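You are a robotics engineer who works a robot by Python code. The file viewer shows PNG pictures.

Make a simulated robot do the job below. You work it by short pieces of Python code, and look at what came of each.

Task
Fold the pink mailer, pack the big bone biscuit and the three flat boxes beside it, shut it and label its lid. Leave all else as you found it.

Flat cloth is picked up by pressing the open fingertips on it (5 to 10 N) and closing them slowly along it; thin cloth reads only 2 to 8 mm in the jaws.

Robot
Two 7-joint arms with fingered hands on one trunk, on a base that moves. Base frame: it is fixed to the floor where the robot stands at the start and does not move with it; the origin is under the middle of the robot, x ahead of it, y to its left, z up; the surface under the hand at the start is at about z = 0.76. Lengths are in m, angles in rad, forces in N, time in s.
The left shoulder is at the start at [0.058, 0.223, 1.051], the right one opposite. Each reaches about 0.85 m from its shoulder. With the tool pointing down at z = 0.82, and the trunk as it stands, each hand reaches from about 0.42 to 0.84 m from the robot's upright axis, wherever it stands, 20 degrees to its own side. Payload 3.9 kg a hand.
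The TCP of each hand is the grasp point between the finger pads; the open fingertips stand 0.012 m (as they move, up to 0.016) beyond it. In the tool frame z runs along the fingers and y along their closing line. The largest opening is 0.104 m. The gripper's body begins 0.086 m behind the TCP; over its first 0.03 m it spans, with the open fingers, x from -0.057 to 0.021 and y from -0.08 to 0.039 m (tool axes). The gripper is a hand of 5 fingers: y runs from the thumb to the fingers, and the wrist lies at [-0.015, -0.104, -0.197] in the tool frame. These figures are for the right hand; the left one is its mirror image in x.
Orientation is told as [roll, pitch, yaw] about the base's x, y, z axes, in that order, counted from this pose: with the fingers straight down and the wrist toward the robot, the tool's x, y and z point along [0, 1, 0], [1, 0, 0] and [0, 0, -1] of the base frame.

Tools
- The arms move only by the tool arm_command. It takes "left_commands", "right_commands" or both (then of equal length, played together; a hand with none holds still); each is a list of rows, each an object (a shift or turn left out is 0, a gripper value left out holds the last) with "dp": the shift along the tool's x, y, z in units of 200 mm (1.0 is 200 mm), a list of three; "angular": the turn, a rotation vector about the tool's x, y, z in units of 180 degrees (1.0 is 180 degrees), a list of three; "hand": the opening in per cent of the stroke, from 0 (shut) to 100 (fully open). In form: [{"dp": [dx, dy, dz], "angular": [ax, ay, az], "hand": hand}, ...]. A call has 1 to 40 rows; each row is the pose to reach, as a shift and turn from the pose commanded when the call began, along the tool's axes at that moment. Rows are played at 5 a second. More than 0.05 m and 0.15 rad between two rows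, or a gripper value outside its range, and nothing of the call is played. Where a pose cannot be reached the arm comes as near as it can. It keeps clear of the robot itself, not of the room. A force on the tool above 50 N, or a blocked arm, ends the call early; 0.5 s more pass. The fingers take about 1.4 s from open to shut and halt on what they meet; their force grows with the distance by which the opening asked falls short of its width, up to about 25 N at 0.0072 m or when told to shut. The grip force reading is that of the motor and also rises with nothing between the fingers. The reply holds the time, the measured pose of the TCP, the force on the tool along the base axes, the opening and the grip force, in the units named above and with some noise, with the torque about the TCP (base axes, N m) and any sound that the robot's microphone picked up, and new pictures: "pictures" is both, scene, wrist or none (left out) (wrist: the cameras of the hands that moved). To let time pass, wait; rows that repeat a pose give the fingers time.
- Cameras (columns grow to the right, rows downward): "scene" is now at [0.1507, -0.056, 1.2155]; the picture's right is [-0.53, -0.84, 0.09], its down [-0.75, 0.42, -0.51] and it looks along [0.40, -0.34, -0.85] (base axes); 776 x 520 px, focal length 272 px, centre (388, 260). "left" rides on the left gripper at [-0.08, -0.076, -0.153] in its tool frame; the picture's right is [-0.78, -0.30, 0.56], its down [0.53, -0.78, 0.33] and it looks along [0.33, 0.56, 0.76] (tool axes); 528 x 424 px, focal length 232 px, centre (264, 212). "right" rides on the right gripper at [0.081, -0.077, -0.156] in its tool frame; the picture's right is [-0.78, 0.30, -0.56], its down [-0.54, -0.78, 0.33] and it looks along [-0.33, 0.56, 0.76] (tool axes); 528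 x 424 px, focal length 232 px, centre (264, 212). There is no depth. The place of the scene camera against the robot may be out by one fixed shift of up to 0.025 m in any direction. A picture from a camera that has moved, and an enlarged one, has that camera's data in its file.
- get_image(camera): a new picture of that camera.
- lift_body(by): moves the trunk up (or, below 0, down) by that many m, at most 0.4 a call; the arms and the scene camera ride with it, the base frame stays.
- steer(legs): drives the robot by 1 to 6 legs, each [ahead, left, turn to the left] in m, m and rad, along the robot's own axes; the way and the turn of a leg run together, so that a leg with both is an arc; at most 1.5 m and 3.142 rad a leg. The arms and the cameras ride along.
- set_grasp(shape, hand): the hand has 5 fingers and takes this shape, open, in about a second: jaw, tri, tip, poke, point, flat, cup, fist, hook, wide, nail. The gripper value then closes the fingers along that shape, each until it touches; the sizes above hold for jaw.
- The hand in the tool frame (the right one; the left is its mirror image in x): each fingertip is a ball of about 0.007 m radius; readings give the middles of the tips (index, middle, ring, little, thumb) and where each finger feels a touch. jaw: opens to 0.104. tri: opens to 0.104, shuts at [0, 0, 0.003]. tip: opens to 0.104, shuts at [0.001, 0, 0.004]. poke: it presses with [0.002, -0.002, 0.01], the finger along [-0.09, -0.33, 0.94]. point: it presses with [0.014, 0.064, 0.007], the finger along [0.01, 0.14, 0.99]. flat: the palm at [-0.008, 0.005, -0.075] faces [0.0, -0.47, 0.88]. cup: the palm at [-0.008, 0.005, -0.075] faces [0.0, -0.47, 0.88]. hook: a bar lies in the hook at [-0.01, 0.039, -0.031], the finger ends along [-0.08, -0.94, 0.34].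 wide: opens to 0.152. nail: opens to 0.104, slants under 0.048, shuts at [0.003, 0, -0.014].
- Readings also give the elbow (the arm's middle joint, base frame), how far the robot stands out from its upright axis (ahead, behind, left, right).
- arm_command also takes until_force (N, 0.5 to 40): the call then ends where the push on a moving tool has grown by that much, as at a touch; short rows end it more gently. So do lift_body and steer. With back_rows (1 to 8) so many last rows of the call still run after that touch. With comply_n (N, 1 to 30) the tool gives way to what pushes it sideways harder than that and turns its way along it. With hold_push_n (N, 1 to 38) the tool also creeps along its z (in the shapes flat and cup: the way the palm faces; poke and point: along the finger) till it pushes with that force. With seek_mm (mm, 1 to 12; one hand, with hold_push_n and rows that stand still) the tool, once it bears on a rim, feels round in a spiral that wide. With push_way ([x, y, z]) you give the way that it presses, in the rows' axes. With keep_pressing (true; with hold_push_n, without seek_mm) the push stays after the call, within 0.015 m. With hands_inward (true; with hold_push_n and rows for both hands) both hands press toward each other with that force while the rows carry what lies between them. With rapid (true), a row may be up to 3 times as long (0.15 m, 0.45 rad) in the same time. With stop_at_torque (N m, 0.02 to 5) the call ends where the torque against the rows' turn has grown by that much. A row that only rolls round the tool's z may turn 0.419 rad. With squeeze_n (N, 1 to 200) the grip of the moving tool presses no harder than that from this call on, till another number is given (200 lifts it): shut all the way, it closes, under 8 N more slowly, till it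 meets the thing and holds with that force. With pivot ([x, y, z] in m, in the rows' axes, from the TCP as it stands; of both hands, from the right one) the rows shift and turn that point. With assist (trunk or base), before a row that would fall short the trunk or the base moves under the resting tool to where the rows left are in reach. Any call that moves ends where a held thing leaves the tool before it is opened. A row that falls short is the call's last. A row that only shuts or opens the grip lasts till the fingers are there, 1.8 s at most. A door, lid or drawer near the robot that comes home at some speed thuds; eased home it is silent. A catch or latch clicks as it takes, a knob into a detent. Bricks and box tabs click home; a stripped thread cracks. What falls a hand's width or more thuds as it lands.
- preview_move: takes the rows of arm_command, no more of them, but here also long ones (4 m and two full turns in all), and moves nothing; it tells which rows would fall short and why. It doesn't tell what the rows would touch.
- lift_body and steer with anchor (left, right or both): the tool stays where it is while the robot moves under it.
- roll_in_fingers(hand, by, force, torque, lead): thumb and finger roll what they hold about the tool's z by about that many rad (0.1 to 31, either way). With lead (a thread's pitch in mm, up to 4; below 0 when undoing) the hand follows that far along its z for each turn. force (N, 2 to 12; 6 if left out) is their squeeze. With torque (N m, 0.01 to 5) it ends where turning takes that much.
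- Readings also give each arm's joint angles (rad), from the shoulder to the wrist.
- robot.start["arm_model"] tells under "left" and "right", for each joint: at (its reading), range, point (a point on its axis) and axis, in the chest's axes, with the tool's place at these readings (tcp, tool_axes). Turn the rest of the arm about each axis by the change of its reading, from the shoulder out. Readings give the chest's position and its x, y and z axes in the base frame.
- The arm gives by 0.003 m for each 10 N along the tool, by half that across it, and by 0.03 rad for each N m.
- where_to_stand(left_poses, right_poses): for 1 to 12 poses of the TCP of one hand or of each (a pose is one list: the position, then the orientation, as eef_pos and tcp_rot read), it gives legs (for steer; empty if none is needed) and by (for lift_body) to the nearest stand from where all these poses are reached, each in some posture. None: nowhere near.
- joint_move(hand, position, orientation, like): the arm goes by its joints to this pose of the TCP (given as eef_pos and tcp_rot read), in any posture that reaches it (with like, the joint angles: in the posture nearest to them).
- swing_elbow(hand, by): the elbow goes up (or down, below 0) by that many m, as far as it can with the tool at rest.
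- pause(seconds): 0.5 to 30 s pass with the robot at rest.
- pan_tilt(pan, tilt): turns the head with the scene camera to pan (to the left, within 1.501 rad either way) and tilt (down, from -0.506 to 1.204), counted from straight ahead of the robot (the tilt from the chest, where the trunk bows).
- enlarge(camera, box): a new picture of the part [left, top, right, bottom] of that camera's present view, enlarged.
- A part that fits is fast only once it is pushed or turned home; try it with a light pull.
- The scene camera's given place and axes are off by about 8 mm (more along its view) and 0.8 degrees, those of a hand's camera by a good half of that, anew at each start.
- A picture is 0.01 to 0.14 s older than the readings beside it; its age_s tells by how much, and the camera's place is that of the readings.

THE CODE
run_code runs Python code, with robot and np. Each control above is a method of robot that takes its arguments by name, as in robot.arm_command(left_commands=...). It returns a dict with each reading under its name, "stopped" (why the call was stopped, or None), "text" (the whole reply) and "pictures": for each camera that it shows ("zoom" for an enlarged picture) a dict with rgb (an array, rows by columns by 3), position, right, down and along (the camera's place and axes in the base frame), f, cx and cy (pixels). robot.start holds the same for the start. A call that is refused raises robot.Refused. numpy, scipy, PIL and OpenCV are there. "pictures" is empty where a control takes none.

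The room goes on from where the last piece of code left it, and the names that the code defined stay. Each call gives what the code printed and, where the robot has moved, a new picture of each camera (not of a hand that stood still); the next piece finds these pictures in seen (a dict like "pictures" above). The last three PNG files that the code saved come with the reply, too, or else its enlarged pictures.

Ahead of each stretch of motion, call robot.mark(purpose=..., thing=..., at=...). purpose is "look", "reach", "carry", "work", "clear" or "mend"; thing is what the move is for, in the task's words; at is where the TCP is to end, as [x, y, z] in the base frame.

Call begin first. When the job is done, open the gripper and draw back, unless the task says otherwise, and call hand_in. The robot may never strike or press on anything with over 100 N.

Request:
begin()

```text
The code runs in /workdir/runs/start0.
time: 0.0
left_eef_pos: [0.5009, -0.0576, 0.9338]
left_tcp_rot: [0.003, 0.002, 0.0]
left_contact_force: [-0.2, 0.2, -0.1]
left_moment: [-0.01, 0.0, 0.01]
left_finger_gap: 0.1039
left_finger_force: 0.0
left_shape: jaw
left_fingertips: [[-0.006, 0.0578, 0.0025], [0.0113, 0.0588, 0.0037], [0.0282, 0.06, -0.0002], [0.0433, 0.0574, -0.0197], [0.0001, -0.0585, 0.0025]]
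left_joint angles: [1.47, 0.037, -1.026, 1.747, 0.637, -2.009, 1.216]
left_elbow: [0.3772, 0.2173, 0.9722]
right_eef_pos: [0.3543, -0.4716, 0.954]
right_tcp_rot: [0.002, -0.001, -0.001]
right_contact_force: [-0.5, 0.2, 0.1]
right_moment: [0.03, -0.03, 0.0]
right_finger_gap: 0.1037
right_finger_force: 0.0
right_shape: jaw
right_fingertips: [[0.0062, 0.0573, 0.0034], [-0.0111, 0.0594, 0.0042], [-0.028, 0.0591, -0.0002], [-0.0425, 0.0572, -0.0189], [0.0005, -0.0583, 0.0023]]
right_joint angles: [0.878, 2.204, -0.74, 2.136, 1.922, -0.747, 0.14]
right_elbow: [-0.05, -0.4956, 1.1989]
trunk travel left (down, up): [-0.175, 0.216]
robot x, y, heading: [-0.0006, 0.0008, -0.001]
stands out: [0.576, 0.424, 0.287, 0.569]
chest position: [0.0188, -0.0019, 1.0574]
chest axes: [[0.9859, 0.0004, -0.1673], [0.0, 1.0, 0.0023], [0.1673, -0.0022, 0.9859]]
head pan, tilt: [-0.571, 0.887]
at 0 s; pictures: scene, right, left
```

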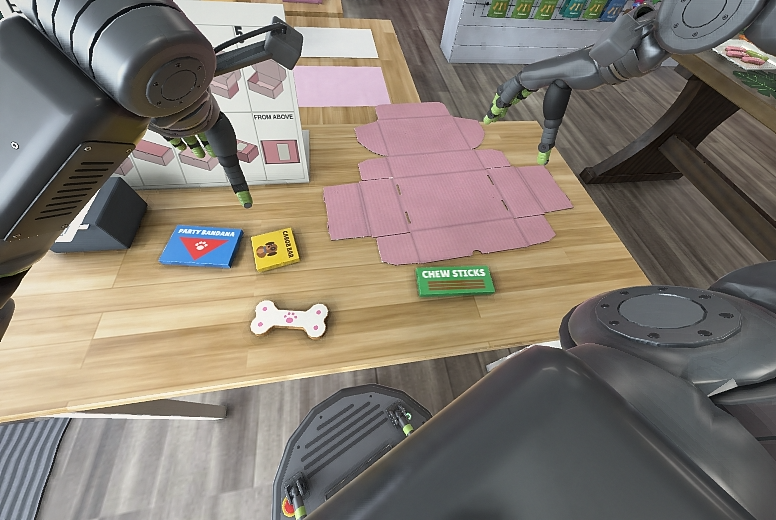

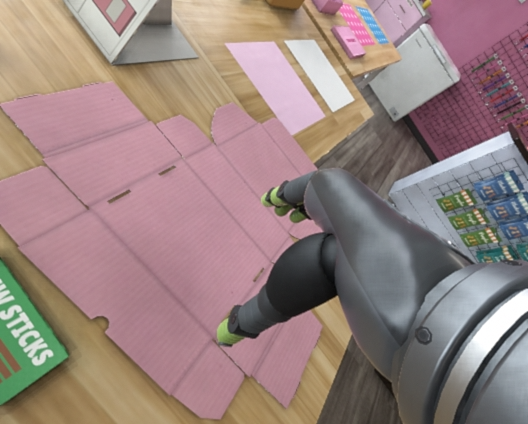

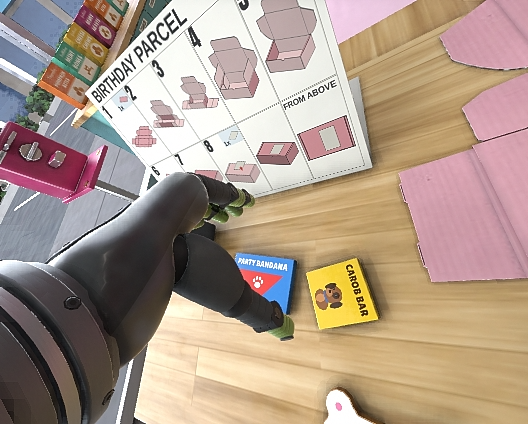

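```python
from PIL import Image
import json
print(robot.start.keys())
print(robot.start['text'])
for k,v in robot.start['pictures'].items():
    print(k, {a:b for a,b in v.items() if a!='rgb'})
r=robot.enlarge(camera='left', box=[80,0,380,230])
print(r['text'])
Image.fromarray(r['pictures']['zoom']['rgb']).save('a.png')
r=robot.enlarge(camera='scene', box=[300,80,600,310])
Image.fromarray(r['pictures']['zoom']['rgb']).save('b.png')
print(r['pictures']['zoom']['rgb'].shape)
r=robot.enlarge(camera='scene', box=[20,0,420,300])
Image.fromarray(r['pictures']['zoom']['rgb']).save('c.png')
```

```text
dict_keys(['stopped', 'text', 'time', 'left_eef_pos', 'left_tcp_rot', 'left_contact_force', 'left_moment', 'left_finger_gap', 'left_finger_force', 'left_shape', 'left_fingertips', 'left_joint angles', 'left_elbow', 'right_eef_pos', 'right_tcp_rot', 'right_contact_force', 'right_moment', 'right_finger_gap', 'right_finger_force', 'right_shape', 'right_fingertips', 'right_joint angles', 'right_elbow', 'trunk travel left (down, up)', 'robot x, y, heading', 'stands out', 'chest position', 'chest axes', 'head pan, tilt', 'pictures', 'arm_model'])
time: 0.0
left_eef_pos: [0.5009, -0.0576, 0.9338]
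left_tcp_rot: [0.003, 0.002, 0.0]
left_contact_force: [-0.2, 0.2, -0.1]
left_moment: [-0.01, 0.0, 0.01]
left_finger_gap: 0.1039
left_finger_force: 0.0
left_shape: jaw
left_fingertips: [[-0.006, 0.0578, 0.0025], [0.0113, 0.0588, 0.0037], [0.0282, 0.06, -0.0002], [0.0433, 0.0574, -0.0197], [0.0001, -0.0585, 0.0025]]
left_joint angles: [1.47, 0.037, -1.026, 1.747, 0.637, -2.009, 1.216]
left_elbow: [0.3772, 0.2173, 0.9722]
right_eef_pos: [0.3543, -0.4716, 0.954]
right_tcp_rot: [0.002, -0.001, -0.001]
right_contact_force: [-0.5, 0.2, 0.1]
right_moment: [0.03, -0.03, 0.0]
right_finger_gap: 0.1037
right_finger_force: 0.0
right_shape: jaw
right_fingertips: [[0.0062, 0.0573, 0.0034], [-0.0111, 0.0594, 0.0042], [-0.028, 0.0591, -0.0002], [-0.0425, 0.0572, -0.0189], [0.0005, -0.0583, 0.0023]]
right_joint angles: [0.878, 2.204, -0.74, 2.136, 1.922, -0.747, 0.14]
right_elbow: [-0.05, -0.4956, 1.1989]
trunk travel left (down, up): [-0.175, 0.216]
robot x, y, heading: [-0.0006, 0.0008, -0.001]
stands out: [0.576, 0.424, 0.287, 0.569]
chest position: [0.0188, -0.0019, 1.0574]
chest axes: [[0.9859, 0.0004, -0.1673], [0.0, 1.0, 0.0023], [0.1673, -0.0022, 0.9859]]
head pan, tilt: [-0.571, 0.887]
scene {'position': array([ 0.1507, -0.056 ,  1.2155]), 'right': array([-0.5323, -0.8419,  0.0884]), 'down': array([-0.7486,  0.4193, -0.5136]), 'along': array([ 0.3954, -0.3396, -0.8534]), 'f': 271.9, 'cx': 388.0, 'cy': 260.0, 'age_s': 0.04}
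right {'position': array([ 0.2775, -0.389 ,  1.1094]), 'right': array([ 0.2971, -0.776 ,  0.5563]), 'down': array([-0.7765, -0.5354, -0.3323]), 'along': array([ 0.5557, -0.3333, -0.7617]), 'f': 232.1, 'cx': 264.0, 'cy': 212.0, 'age_s': 0.043}
left {'position': array([ 0.4246, -0.1381,  1.0863]), 'right': array([-0.2967, -0.7761, -0.5563]), 'down': array([-0.7774,  0.5346, -0.3312]), 'along': array([ 0.5545,  0.3343, -0.762 ]), 'f': 232.1, 'cx': 264.0, 'cy': 212.0, 'age_s': 0.043}
1.76 times; it has an f, cx and cy of its own
(520, 776, 3)
at 0 s; pictures: a.png, b.png, c.png
```

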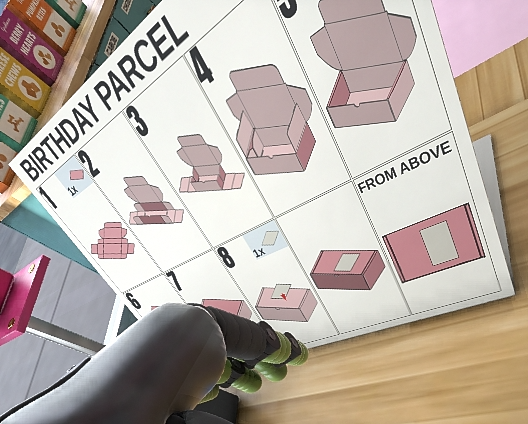

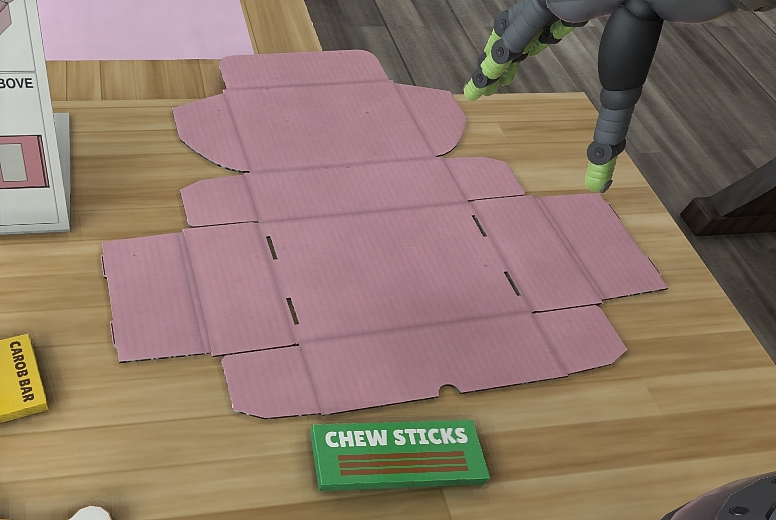

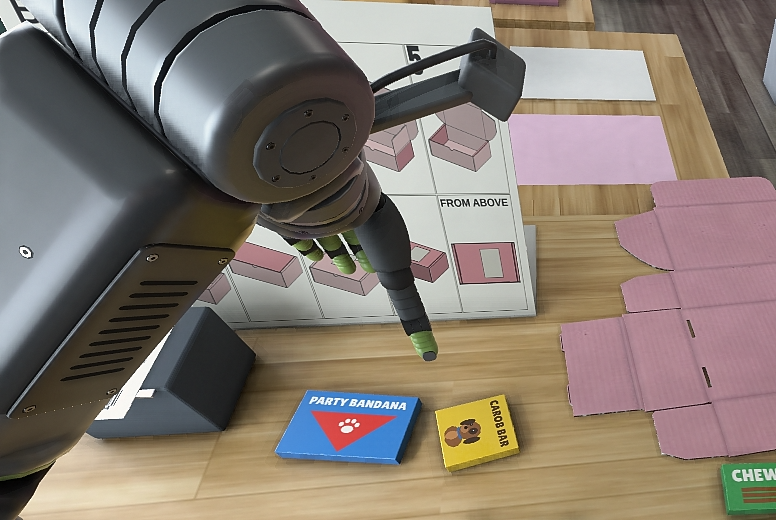

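```python
def zoom(cam, box, name=None):
    r=robot.enlarge(camera=cam, box=box)
    p=r['pictures']['zoom']
    if name: Image.fromarray(p['rgb']).save(name)
    return p
zoom('left',[100,70,230,175],'a.png')
zoom('left',[190,0,330,112],'b.png')
zoom('left',[200,95,370,205],'c.png')
```

```text
at 0 s; pictures: a.png, b.png, c.png
```

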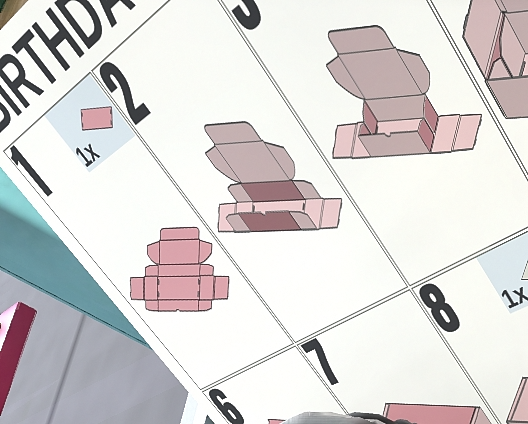

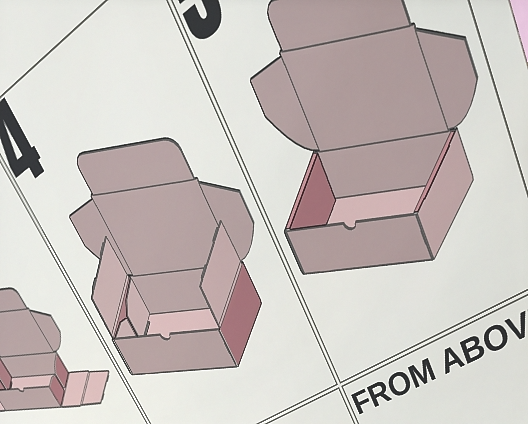

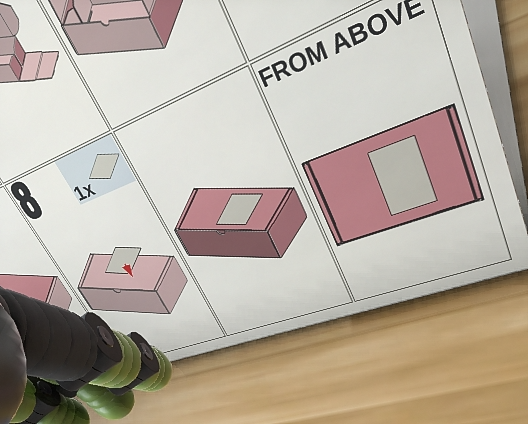

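```python
import cv2
from scipy.spatial.transform import Rotation as Rot
np.set_printoptions(precision=4, suppress=True, linewidth=150)
def ray(p,u,v):
    d=np.array(p['along'])+np.array(p['right'])*(u-p['cx'])/p['f']+np.array(p['down'])*(v-p['cy'])/p['f']
    return np.array(p['position']), d/np.linalg.norm(d)
def onz(p,u,v,z=0.76):
    o,d=ray(p,u,v); return o+d*(z-o[2])/d[2]
def proj(p,X):
    X=np.asarray(X,float)-np.array(p['position'])
    zc=X@np.array(p['along'])
    return np.stack([p['cx']+p['f']*(X@np.array(p['right']))/zc, p['cy']+p['f']*(X@np.array(p['down']))/zc],-1)
def topmap(p,x0,x1,y0,y1,z=0.76,res=0.001,name=None,grid=0.05):
    xs=np.arange(x1,x0,-res); ys=np.arange(y1,y0,-res)
    XX,YY=np.meshgrid(xs,ys,indexing='ij')
    P=np.stack([XX,YY,np.full_like(XX,z)],-1)
    uv=proj(p,P).astype(np.float32)
    im=cv2.remap(p['rgb'],uv[...,0],uv[...,1],cv2.INTER_CUBIC)
    im=np.ascontiguousarray(im)
    if grid:
        for gx in np.arange(np.ceil(x0/grid)*grid,x1,grid):
            r=int(round((x1-gx)/res)); 
            ov=im.copy(); cv2.line(ov,(0,r),(im.shape[1],r),(0,0,255),1); im=cv2.addWeighted(ov,0.35,im,0.65,0)
            cv2.putText(im,'%.2f'%gx,(2,r-2),0,0.4,(0,0,255),1)
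        for gy in np.arange(np.ceil(y0/grid)*grid,y1,grid):
            c=int(round((y1-gy)/res))
            ov=im.copy(); cv2.line(ov,(c,0),(c,im.shape[0]),(0,0,255),1); im=cv2.addWeighted(ov,0.35,im,0.65,0)
            cv2.putText(im,'%.2f'%gy,(c+2,12),0,0.4,(0,0,255),1)
    if name: Image.fromarray(im).save(name)
    return im
S0=robot.start['pictures']['scene']
topmap(S0,0.05,0.95,-0.85,0.35,name='a.png')
R0=robot.start['pictures']['right']
topmap(R0,0.05,0.95,-0.85,0.35,name='b.png')
L0=robot.start['pictures']['left']
topmap(L0,0.05,0.95,-0.85,0.35,name='c.png')
print(json.dumps(robot.start['arm_model'],default=lambda o:o.tolist()))
```

```text
{"left": {"at": [1.47044, 0.037, -1.02695, 1.7469, 0.63687, -2.00922, 1.21597], "range": [[-1.15192, 2.96706], [-0.40143, 2.56563], [-2.56563, 2.56563], [0.03491, 2.51327], [-2.86234, 2.86234], [-2.00713, 2.00713], [-3.00197, 3.00197]], "point": [[0.0391, 0.1559, 0.0002], [0.0392, 0.2254, 0.0], [0.1369, 0.229, -0.0098], [0.3666, 0.2203, -0.0223], [0.3775, 0.136, 0.0281], [0.3584, -0.0382, 0.1357], [0.3983, -0.0383, 0.0979]], "axis": [[-0.0004, -1.0, 0.0022], [0.0995, 0.0022, 0.995], [-0.9944, -0.0365, 0.0995], [-0.0662, -0.5189, -0.8523], [0.0929, 0.8472, -0.523], [-0.6441, -0.3495, -0.6804], [-0.7269, 0.0025, 0.6868]], "slides": [false, false, false, false, false, false, false], "tcp": [0.4943, -0.0538, -0.0413], "tool_axes": [[0.0003, 1.0, -0.0033], [0.9859, 0.0002, 0.1672], [0.1672, -0.0033, -0.9859]]}, "right": {"at": [0.87842, 2.20505, -0.73967, 2.13698, 1.92196, -0.747, 0.13998], "range": [[-1.15192, 2.96706], [-0.40143, 2.56563], [-2.56563, 2.56563], [0.03491, 2.51327], [-2.86234, 2.86234], [-2.00713, 2.00713], [-3.00197, 3.00197]], "point": [[0.039, -0.1512, 0.0008], [0.039, -0.2207, 0.001], [-0.0059, -0.2997, 0.0383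], [-0.0929, -0.4922, 0.1299], [0.0053, -0.5009, 0.1372], [0.21, -0.4815, 0.1342], [0.25, -0.4816, 0.0964]], "axis": [[-0.0004, -1.0, 0.0022], [-0.6377, -0.0015, -0.7702], [-0.4567, -0.8045, 0.3797], [-0.0282, 0.4397, 0.8977], [0.9954, 0.0945, -0.015], [0.0955, -0.9899, 0.1047], [0.727, -0.0025, -0.6867]], "slides": [false, false, false, false, false, false, false], "tcp": [0.346, -0.4671, -0.0429], "tool_axes": [[0.0003, 1.0, -0.0033], [0.9859, 0.0002, 0.1673], [0.1673, -0.0033, -0.9859]]}}
at 0 s; pictures: a.png, b.png, c.png
```

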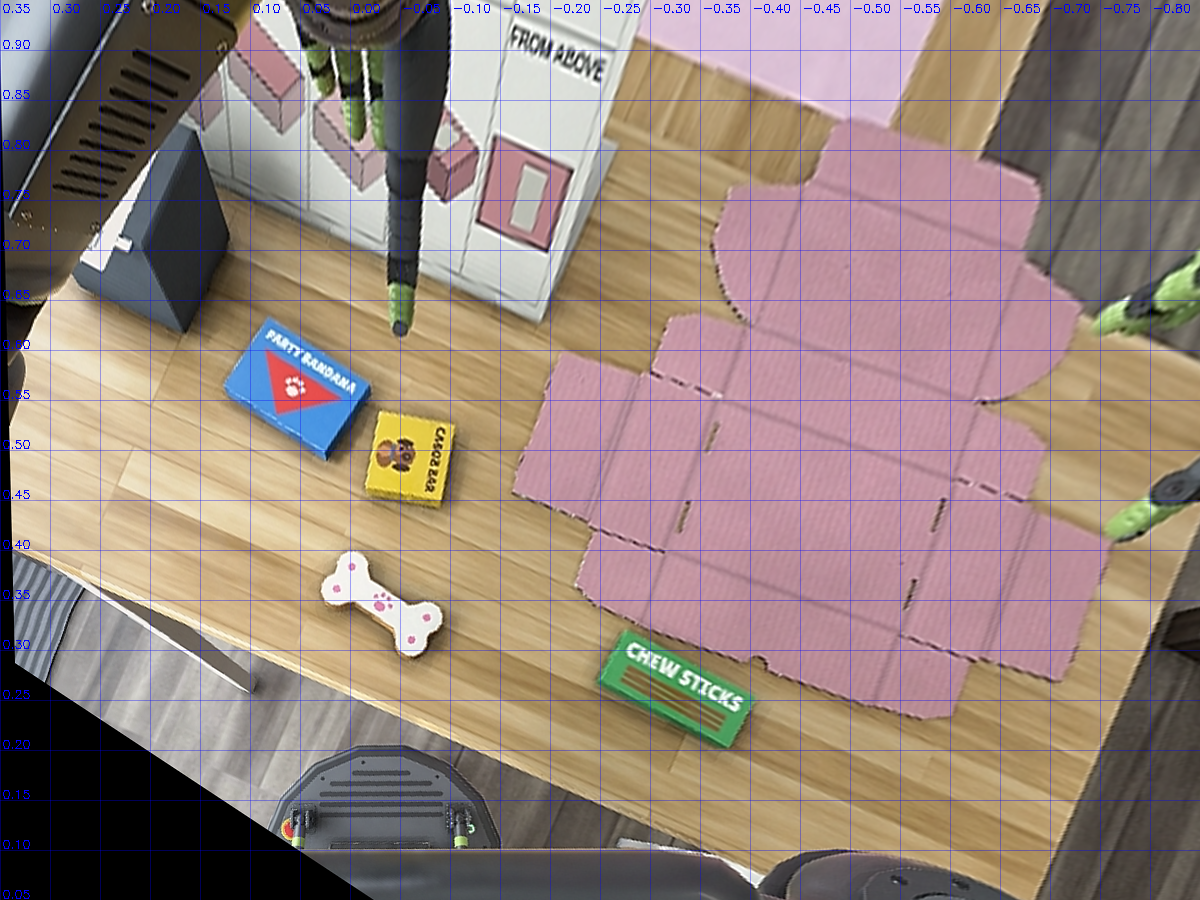

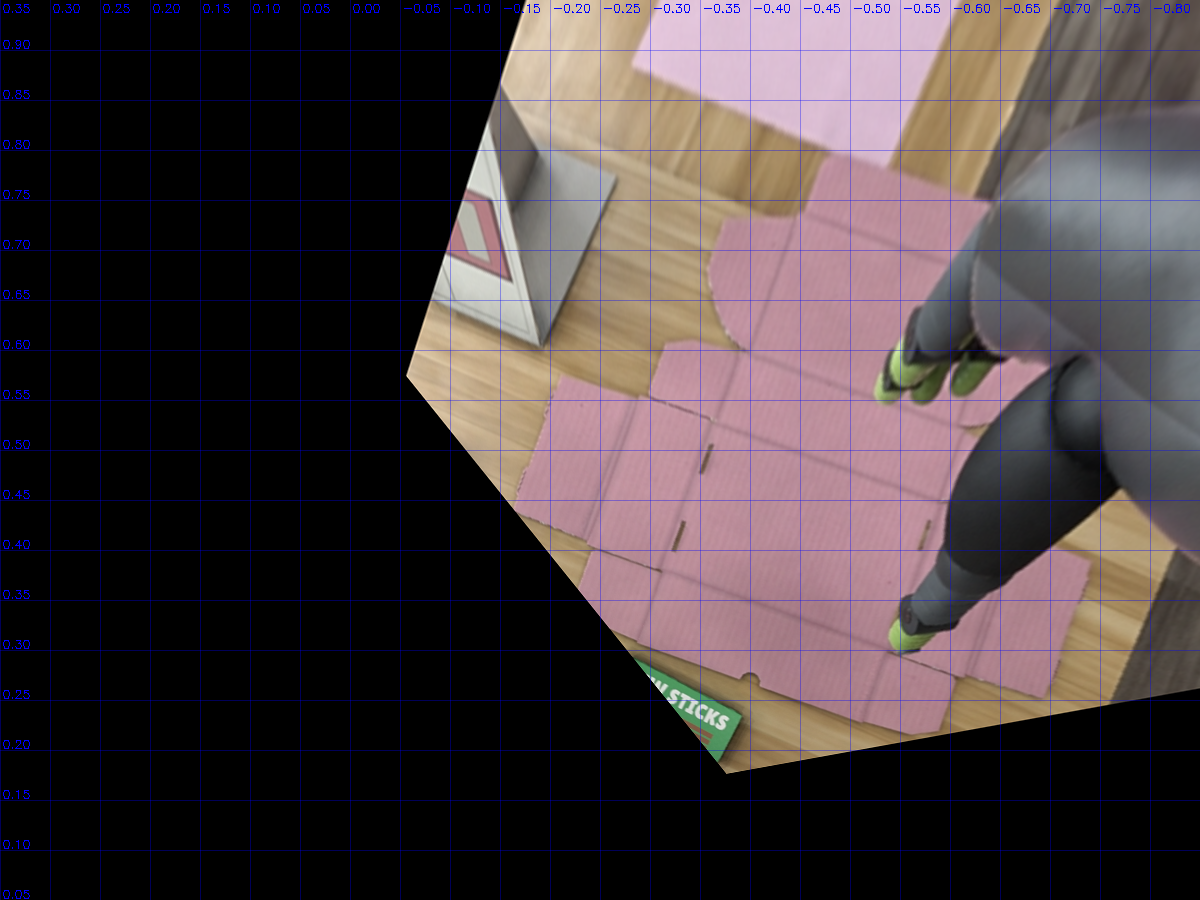

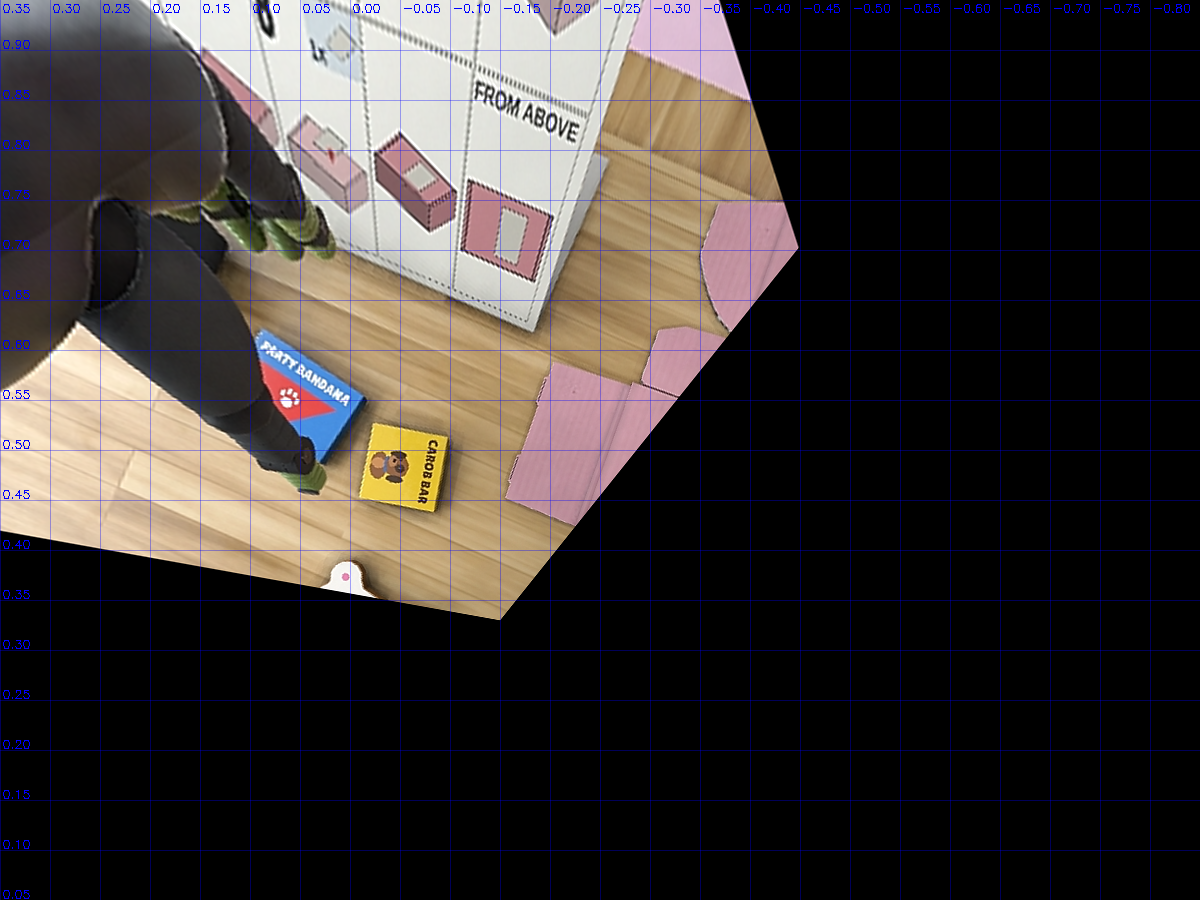

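```python
zoom('right',[0,220,250,424],'a.png')
zoom('left',[380,130,528,300],'b.png')
zoom('scene',[310,170,440,275],'c.png')
```

```text
at 0 s; pictures: a.png, b.png, c.png
```

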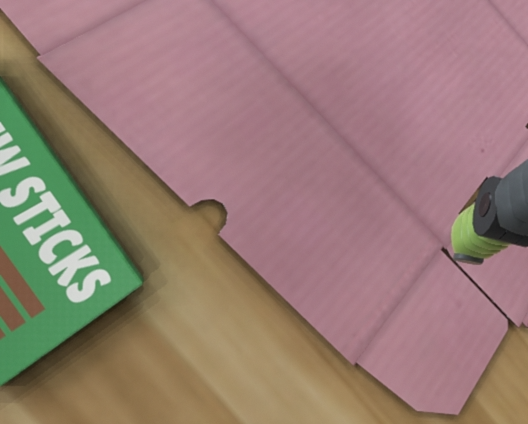

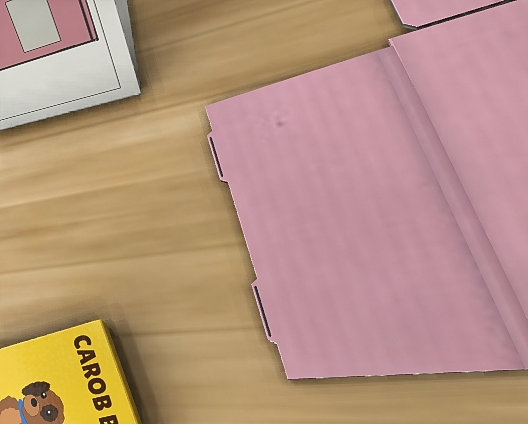

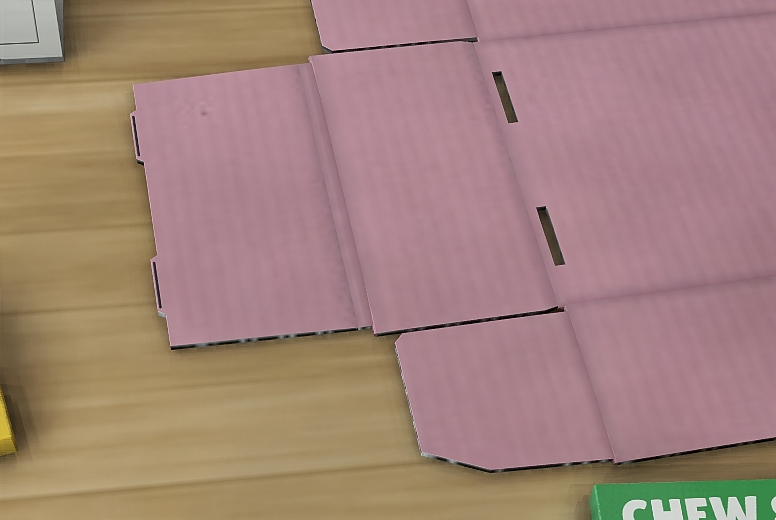

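```python
zoom('scene',[460,150,590,260],'a.png')
zoom('right',[0,60,330,240],'b.png')
zoom('scene',[30,160,180,270],'c.png')
```

```text
at 0 s; pictures: a.png, b.png, c.png
```

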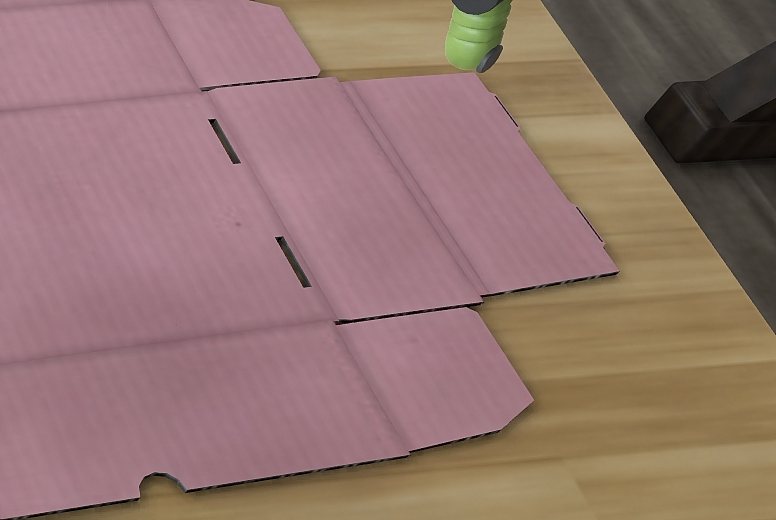

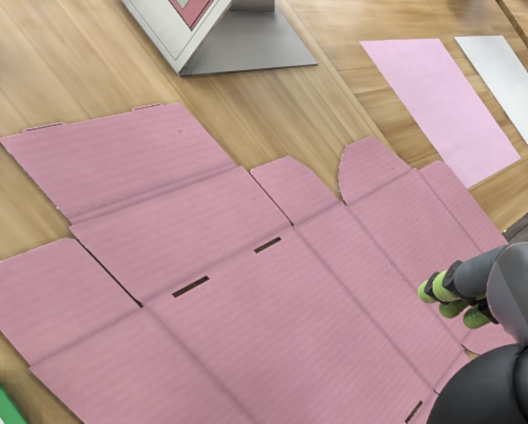

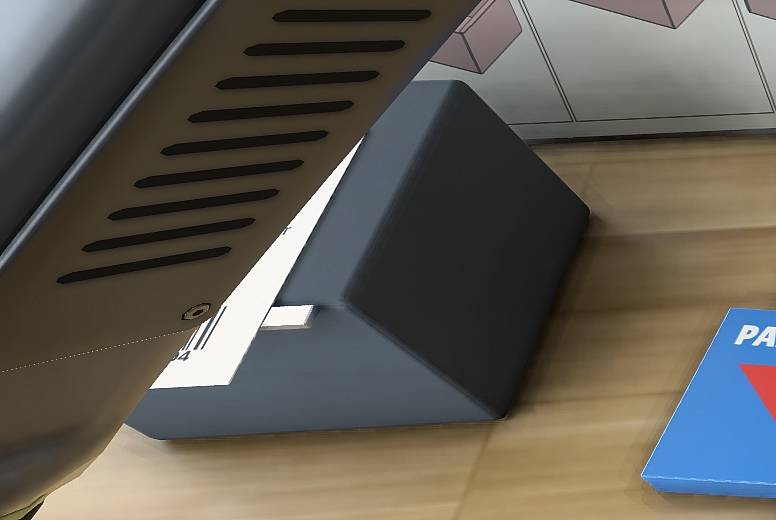

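```python
import time, pickle
SZ={'scene':(776,520),'left':(528,424),'right':(528,424)}
def hires(cam, box=None, k=4):
    W,H=SZ[cam]
    if box is None: box=[0,0,W,H]
    tw,th=W//k,H//k
    l,t,r_,b=box
    nx=int(np.ceil((r_-l)/tw)); ny=int(np.ceil((b-t)/th))
    l=min(l,W-nx*tw); t=min(t,H-ny*th); l=max(l,0); t=max(t,0)
    out=np.zeros((ny*H,nx*W,3),np.uint8); P=None
    for j in range(ny):
        for i in range(nx):
            p=robot.enlarge(camera=cam,box=[l+i*tw,t+j*th,l+(i+1)*tw,t+(j+1)*th])['pictures']['zoom']
            out[j*H:(j+1)*H,i*W:(i+1)*W]=p['rgb']
            if P is None: P=dict(p)
    P['rgb']=out; P['cam']=cam
    return P
t0=time.time()
HS0=hires('scene',None,4); HR0=hires('right',None,4); HL0=hires('left',None,4)
print(time.time()-t0)
for p in (HS0,HR0,HL0): print({a:b for a,b in p.items() if a!='rgb'},p['rgb'].shape)
pickle.dump((HS0,HR0,HL0),open('h0.pkl','wb'))
def crop(p,box,name,scale=1,step=50):
    l,t,r_,b=box
    im=np.ascontiguousarray(p['rgb'][t:b,l:r_])
    if scale!=1: im=cv2.resize(im,None,fx=scale,fy=scale,interpolation=cv2.INTER_CUBIC)
    Image.fromarray(im).save(name)
crop(HS0,[1250,380,2350,1230],'a.png')
crop(HR0,[0,280,1400,1696],'b.png')
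```

```text
17.323946952819824
{'position': array([ 0.1507, -0.056 ,  1.2155]), 'right': array([-0.5323, -0.8419,  0.0884]), 'down': array([-0.7486,  0.4193, -0.5136]), 'along': array([ 0.3954, -0.3396, -0.8534]), 'f': 1087.7, 'cx': 1552.0, 'cy': 1040.0, 'age_s': 0.04, 'cam': 'scene'} (2080, 3104, 3)
{'position': array([ 0.2775, -0.389 ,  1.1094]), 'right': array([ 0.2971, -0.776 ,  0.5563]), 'down': array([-0.7765, -0.5354, -0.3323]), 'along': array([ 0.5557, -0.3333, -0.7617]), 'f': 928.4, 'cx': 1056.0, 'cy': 848.0, 'age_s': 0.043, 'cam': 'right'} (1696, 2112, 3)
{'position': array([ 0.4246, -0.1381,  1.0863]), 'right': array([-0.2967, -0.7761, -0.5563]), 'down': array([-0.7774,  0.5346, -0.3312]), 'along': array([ 0.5545,  0.3343, -0.762 ]), 'f': 928.4, 'cx': 1056.0, 'cy': 848.0, 'age_s': 0.043, 'cam': 'left'} (1696, 2112, 3)
at 0 s; pictures: a.png, b.png
```

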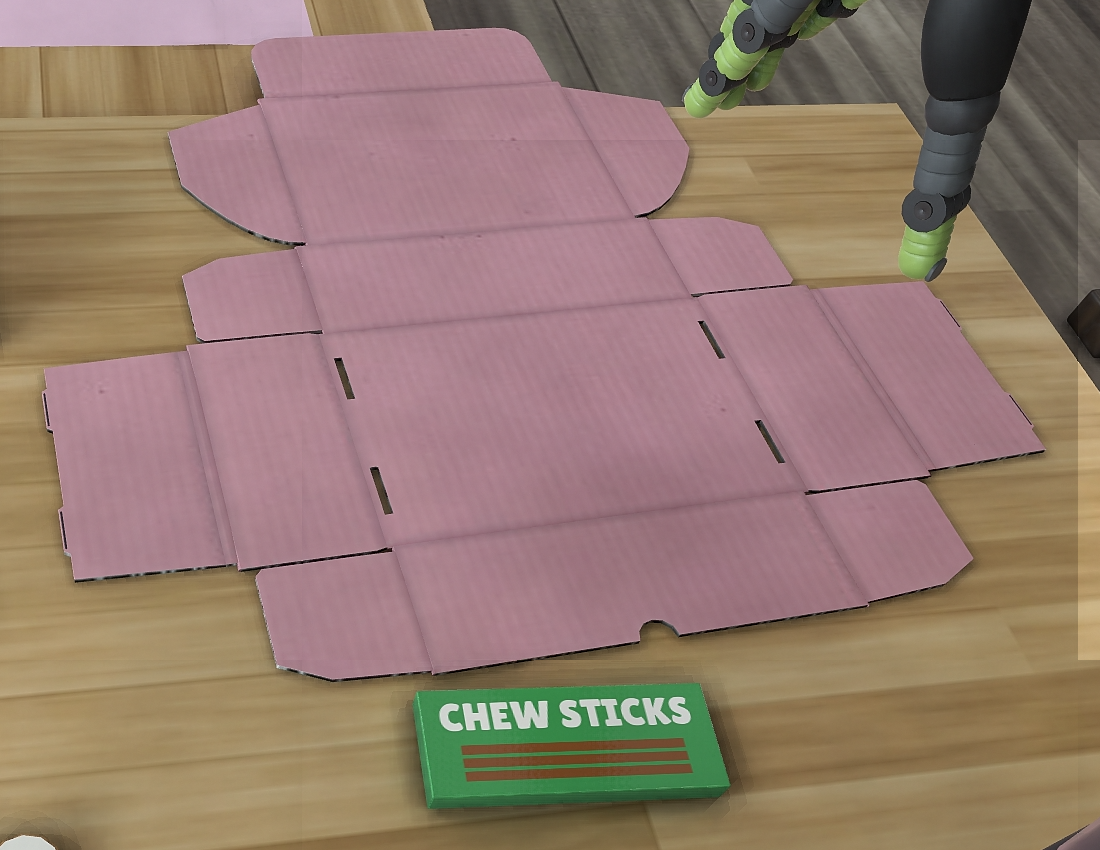

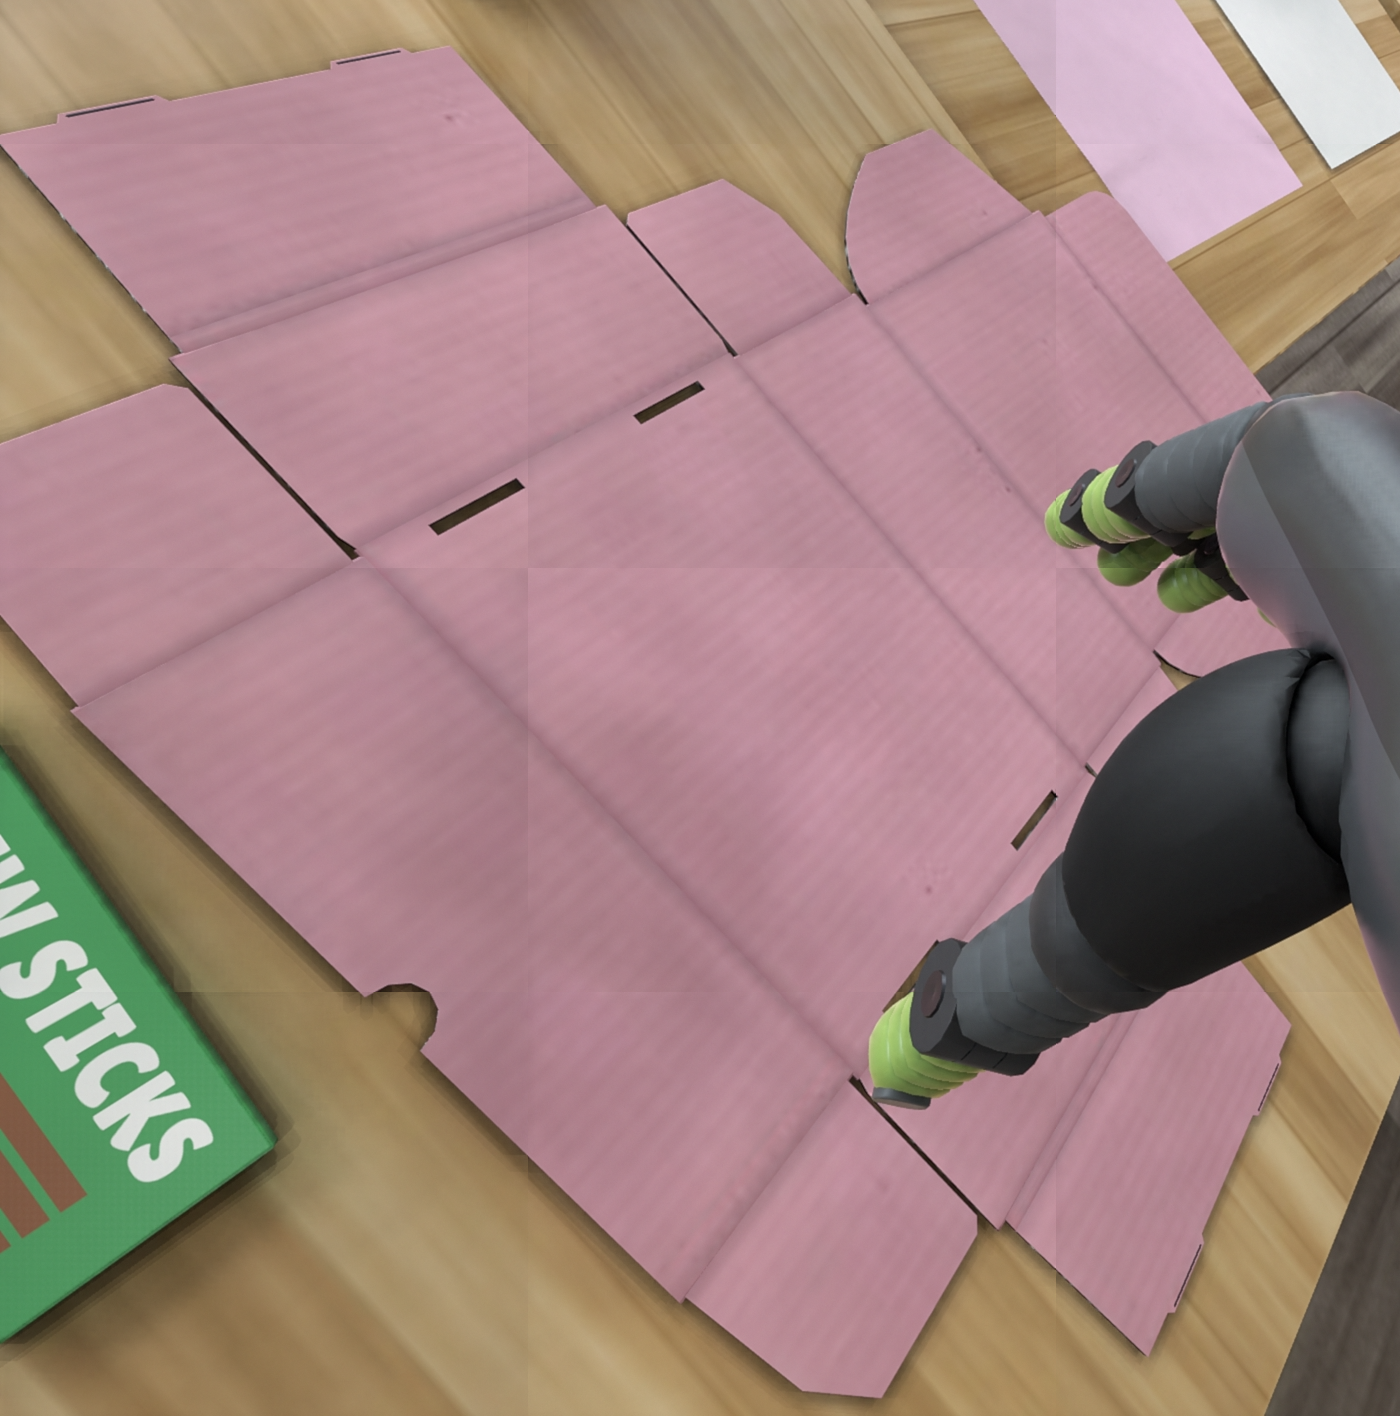

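```python
from scipy.optimize import least_squares
pts={
'bBL':((322,333),(735,355)),'bFL':((391,549),(357,557)),'bFR':((806,493),(852,1078)),'bBR':((692,296),(1086,766)),
'sLBf':((338,358),(701,385)),'sLBn':((350,398),(638,419)),'sLFf':((375,467),(520,483)),'sLFn':((388,513),(434,530)),
'sRBf':((702,321),(1054,794)),'sRBn':((721,358),(1015,846)),'dot':((723,410),(928,889)),
'fwL':((432,673),(72,710)),'fwR':((868,605),(682,1302)),'nL':((640,641),(366,996)),'nR':((680,634),(422,1050)),
'feRa':((972,558),(882,1397)),'feRb':((946,583),(803,1390)),'swRF':((929,474),(998,1229)),'iwRF':((1044,450),(1147,1356)),'iwRB':((923,281),(1291,1025)),
'swLF':((238,569),(171,358)),'swLB':((188,346),(605,205)),'iwLB':((44,368),(451,46)),'beLa':((182,275),(722,179)),'beLb':((219,258),(778,213)),
'lidL':((259,99),(1037,211)),'dfLa':((168,133),(928,129)),'dfLb':((181,184),(866,153)),'bwL':((304,244),(866,303)),'bwR':((636,216),(1155,652)),'dot2':((101,390),(449,118))}
def adj(p,e):
    # e: shift (3, camera axes), rotvec (3, camera axes)
    M=np.stack([p['right'],p['down'],p['along']],1)
    U,_,Vt=np.linalg.svd(M); M=U@Vt
    M2=M@Rot.from_rotvec(e[3:6]).as_matrix()
    q=dict(p); q['position']=np.array(p['position'])+M@e[:3]; q['right'],q['down'],q['along']=M2[:,0],M2[:,1],M2[:,2]
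    return q
def tri(obs):
    A=np.zeros((3,3)); b=np.zeros(3)
    for p,(u,v) in obs:
        o,d=ray(p,u,v); Pm=np.eye(3)-np.outer(d,d); A+=Pm; b+=Pm@o
    return np.linalg.solve(A,b)
names=list(pts)
oS=np.array([pts[n][0] for n in names])+[1250,380]+0.5; oR=np.array([pts[n][1] for n in names])+[0,280]+0.5
def res(x,ret=False):
    a=adj(HS0,x[:6]); b=adj(HR0,x[6:12])
    X=np.array([tri([(a,oS[i]),(b,oR[i])]) for i in range(len(names))])
    if ret: return X
    zb=X[:11,2]
    return np.concatenate([(proj(a,X)-oS).ravel()/1.0,(proj(b,X)-oR).ravel()/1.0,x[:3]/0.012,x[3:6]/0.01,x[6:9]/0.003,x[9:12]/0.005,(zb-zb.mean())/0.0005,[(zb.mean()-0.763)/0.005]])
s=least_squares(res,np.zeros(12),x_scale=0.01)
print(s.x, s.cost)
X=res(s.x,True)
D=dict(zip(names,X))
c=(D['bBL']+D['bFL']+D['bFR']+D['bBR'])/4
ey=(D['bBL']+D['bFL']-D['bFR']-D['bBR']); ey[2]=0; ey/=np.linalg.norm(ey); ex=np.cross(ey,[0,0,1])
print(c,np.degrees(np.arctan2(ex[1],ex[0])))
for n in names: print(n, np.round(1000*np.array([(D[n]-c)@ex,(D[n]-c)@ey,D[n][2]-c[2]]),1))
eS0=s.x[:6]; eR0=s.x[6:]
```

```text
[ 0.0098  0.0065  0.0067 -0.0058 -0.006   0.0038 -0.0001 -0.0007 -0.0001  0.0046 -0.001   0.0044] 23.082737501036416
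[ 0.4146 -0.4497  0.7633] -19.65828130946881
bBL [ 78.9 118.7  -0.1]
bFL [-78.9 119.   -0.2]
bFR [ -79.3 -119.     0.5]
bBR [  79.3 -118.7   -0.1]
sLBf [ 56.5 114.4   0.8]
sLBn [ 25.7 114.8   0.1]
sLFf [-25.8 114.2   1.7]
sLFn [-56.7 114.7   0.5]
sRBf [  55.4 -114.     2.1]
sRBn [  26.3 -115.1   -0.6]
dot [-14.6 -97.    1.1]
fwL [-153.6  118.7    0.3]
fwR [-153.4 -118.9   -0.6]
nL [-153.8   10.6    0.4]
nR [-153.7  -11.1    0.8]
feRa [-135.9 -191.4    0.7]
feRb [-148.5 -167.     1.2]
swRF [ -78.7 -196.7    1.8]
iwRF [ -71.5 -278.8    0. ]
iwRB [  70.6 -277.1    2.1]
swLF [-78.4 198.6  -0.2]
swLB [ 77.8 197.4   0.7]
iwLB [ 71.7 278.5   0.5]
beLa [135.5 191.    0.9]
beLb [147.6 166.6   1.3]
lidL [302.3 110.3   0.8]
dfLa [271.3 177.6   0.9]
dfLb [220.1 177.7   0.6]
bwL [156.1 111.8  -0.7]
bwR [ 155.7 -111.2    0.3]
dot2 [ 49.5 249.8   1.3]
at 0 s; pictures: none, as the robot has not moved
```

```python
zoom('scene',[470,60,590,180],'a.png')
zoom('right',[200,290,288,361],'b.png')
zoom('scene',[150,110,280,215],'c.png')
import inspect
print([m for m in dir(robot) if not m.startswith('_')])
```

```text
['Refused', 'start']
at 0 s; pictures: a.png, b.png, c.png
```

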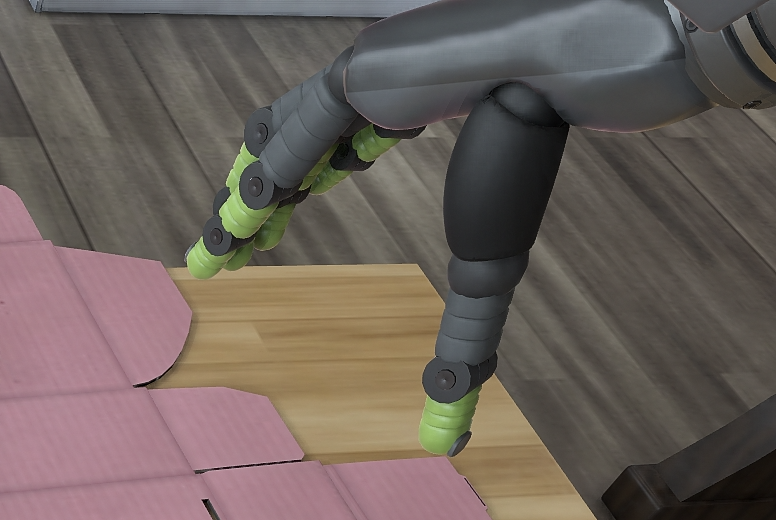

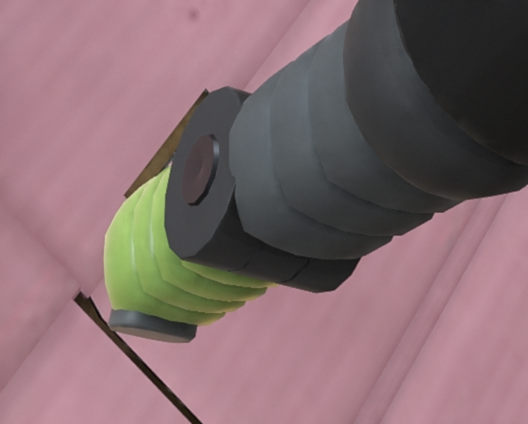

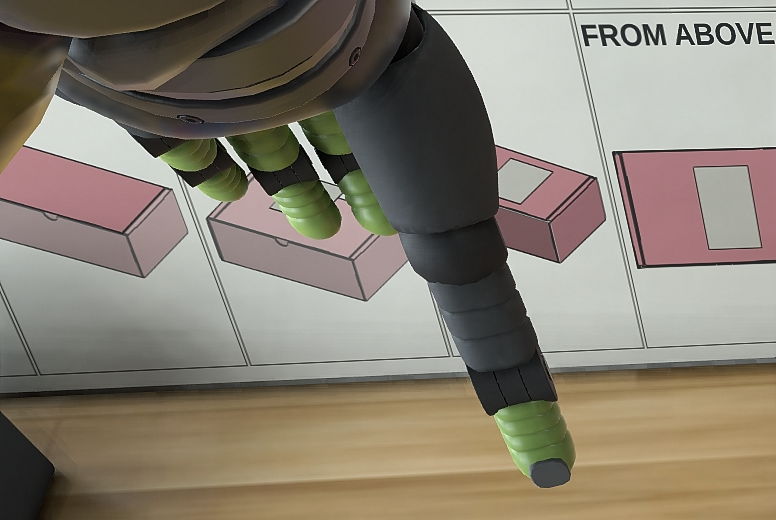

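```python
Sa=adj(S0,eS0)
for uv in [(225,412),(60,414),(490,367),(530,345),(370,385),(280,440),(430,415),(585,178)]:
    print(uv,onz(Sa,*uv,z=0.03),onz(Sa,*uv,z=0.2),onz(Sa,*uv,z=0.70))
for uv in [(0,421),(300,378),(560,340),(649,282),(541,122),(300,126)]:
    print('edge',uv,onz(Sa,*uv,z=0.76))
robot.mark(purpose='look',thing='room beside the table',at=[0.354,-0.472,0.954])
r=robot.pan_tilt(pan=-1.1,tilt=0.85)
print(r['text'])
HS1=hires('scene',None,2)
Image.fromarray(HS1['rgb']).save('a.png')
```

```text
(225, 412) [0.4351 0.342  0.03  ] [0.3929 0.2834 0.2   ] [0.269 0.111 0.7  ]
(60, 414) [0.7235 0.8117 0.03  ] [0.6398 0.6852 0.2   ] [0.3933 0.3134 0.7   ]
(490, 367) [ 0.0282 -0.6154  0.03  ] [ 0.0448 -0.5358  0.2   ] [ 0.0937 -0.3015  0.7   ]
(530, 345) [ 0.0004 -0.8369  0.03  ] [ 0.021  -0.7253  0.2   ] [ 0.0817 -0.397   0.7   ]
(370, 385) [ 0.2348 -0.151   0.03  ] [ 0.2216 -0.1384  0.2   ] [ 0.1827 -0.1014  0.7   ]
(280, 440) [0.249  0.2084 0.03  ] [0.2337 0.1691 0.2   ] [0.1888 0.0535 0.7   ]
(430, 415) [ 0.0239 -0.2923  0.03  ] [ 0.0412 -0.2593  0.2   ] [ 0.0918 -0.1623  0.7   ]
(585, 178) [ 0.5708 -2.0191  0.03  ] [ 0.509  -1.7368  0.2   ] [ 0.3275 -0.9065  0.7   ]
edge (0, 421) [0.3929 0.3298 0.76  ]
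edge (300, 378) [ 0.2412 -0.0133  0.76  ]
edge (560, 340) [ 0.0669 -0.4104  0.76  ]
edge (649, 282) [ 0.0463 -0.6674  0.76  ]
edge (541, 122) [ 0.5272 -0.8904  0.76  ]
edge (300, 126) [ 0.8052 -0.2539  0.76  ]
time: 1.4
left_eef_pos: [0.5008, -0.0581, 0.9338]
left_tcp_rot: [0.003, 0.002, 0.0]
left_contact_force: [0.1, 0.0, 0.1]
left_moment: [0.01, -0.01, 0.03]
left_finger_gap: 0.1039
left_finger_force: 0.1
left_shape: jaw
left_fingertips: [[-0.006, 0.0578, 0.0025], [0.0113, 0.0588, 0.0037], [0.0282, 0.06, -0.0002], [0.0433, 0.0574, -0.0197], [0.0001, -0.0585, 0.0025]]
left_joint angles: [1.471, 0.035, -1.028, 1.745, 0.637, -2.011, 1.216]
left_elbow: [0.3772, 0.2173, 0.9722]
right_eef_pos: [0.3547, -0.4713, 0.9536]
right_tcp_rot: [0.002, 0.001, -0.001]
right_contact_force: [-1.1, -0.4, 0.4]
right_moment: [-0.03, -0.02, -0.01]
right_finger_gap: 0.1037
right_finger_force: 0.2
right_shape: jaw
right_fingertips: [[0.0062, 0.0573, 0.0034], [-0.0111, 0.0594, 0.0042], [-0.028, 0.0591, -0.0002], [-0.0425, 0.0572, -0.0189], [0.0005, -0.0583, 0.0023]]
right_joint angles: [0.876, 2.203, -0.738, 2.136, 1.922, -0.747, 0.141]
right_elbow: [-0.0507, -0.4951, 1.1998]
trunk travel left (down, up): [-0.175, 0.216]
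robot x, y, heading: [-0.0006, 0.0008, -0.001]
stands out: [0.576, 0.424, 0.287, 0.569]
chest position: [0.0188, -0.0019, 1.0574]
chest axes: [[0.9859, 0.0004, -0.1673], [0.0, 1.0, 0.0023], [0.1673, -0.0023, 0.9859]]
head pan, tilt: [-1.098, 0.852]
at 1 s; pictures: scene, a.png
```

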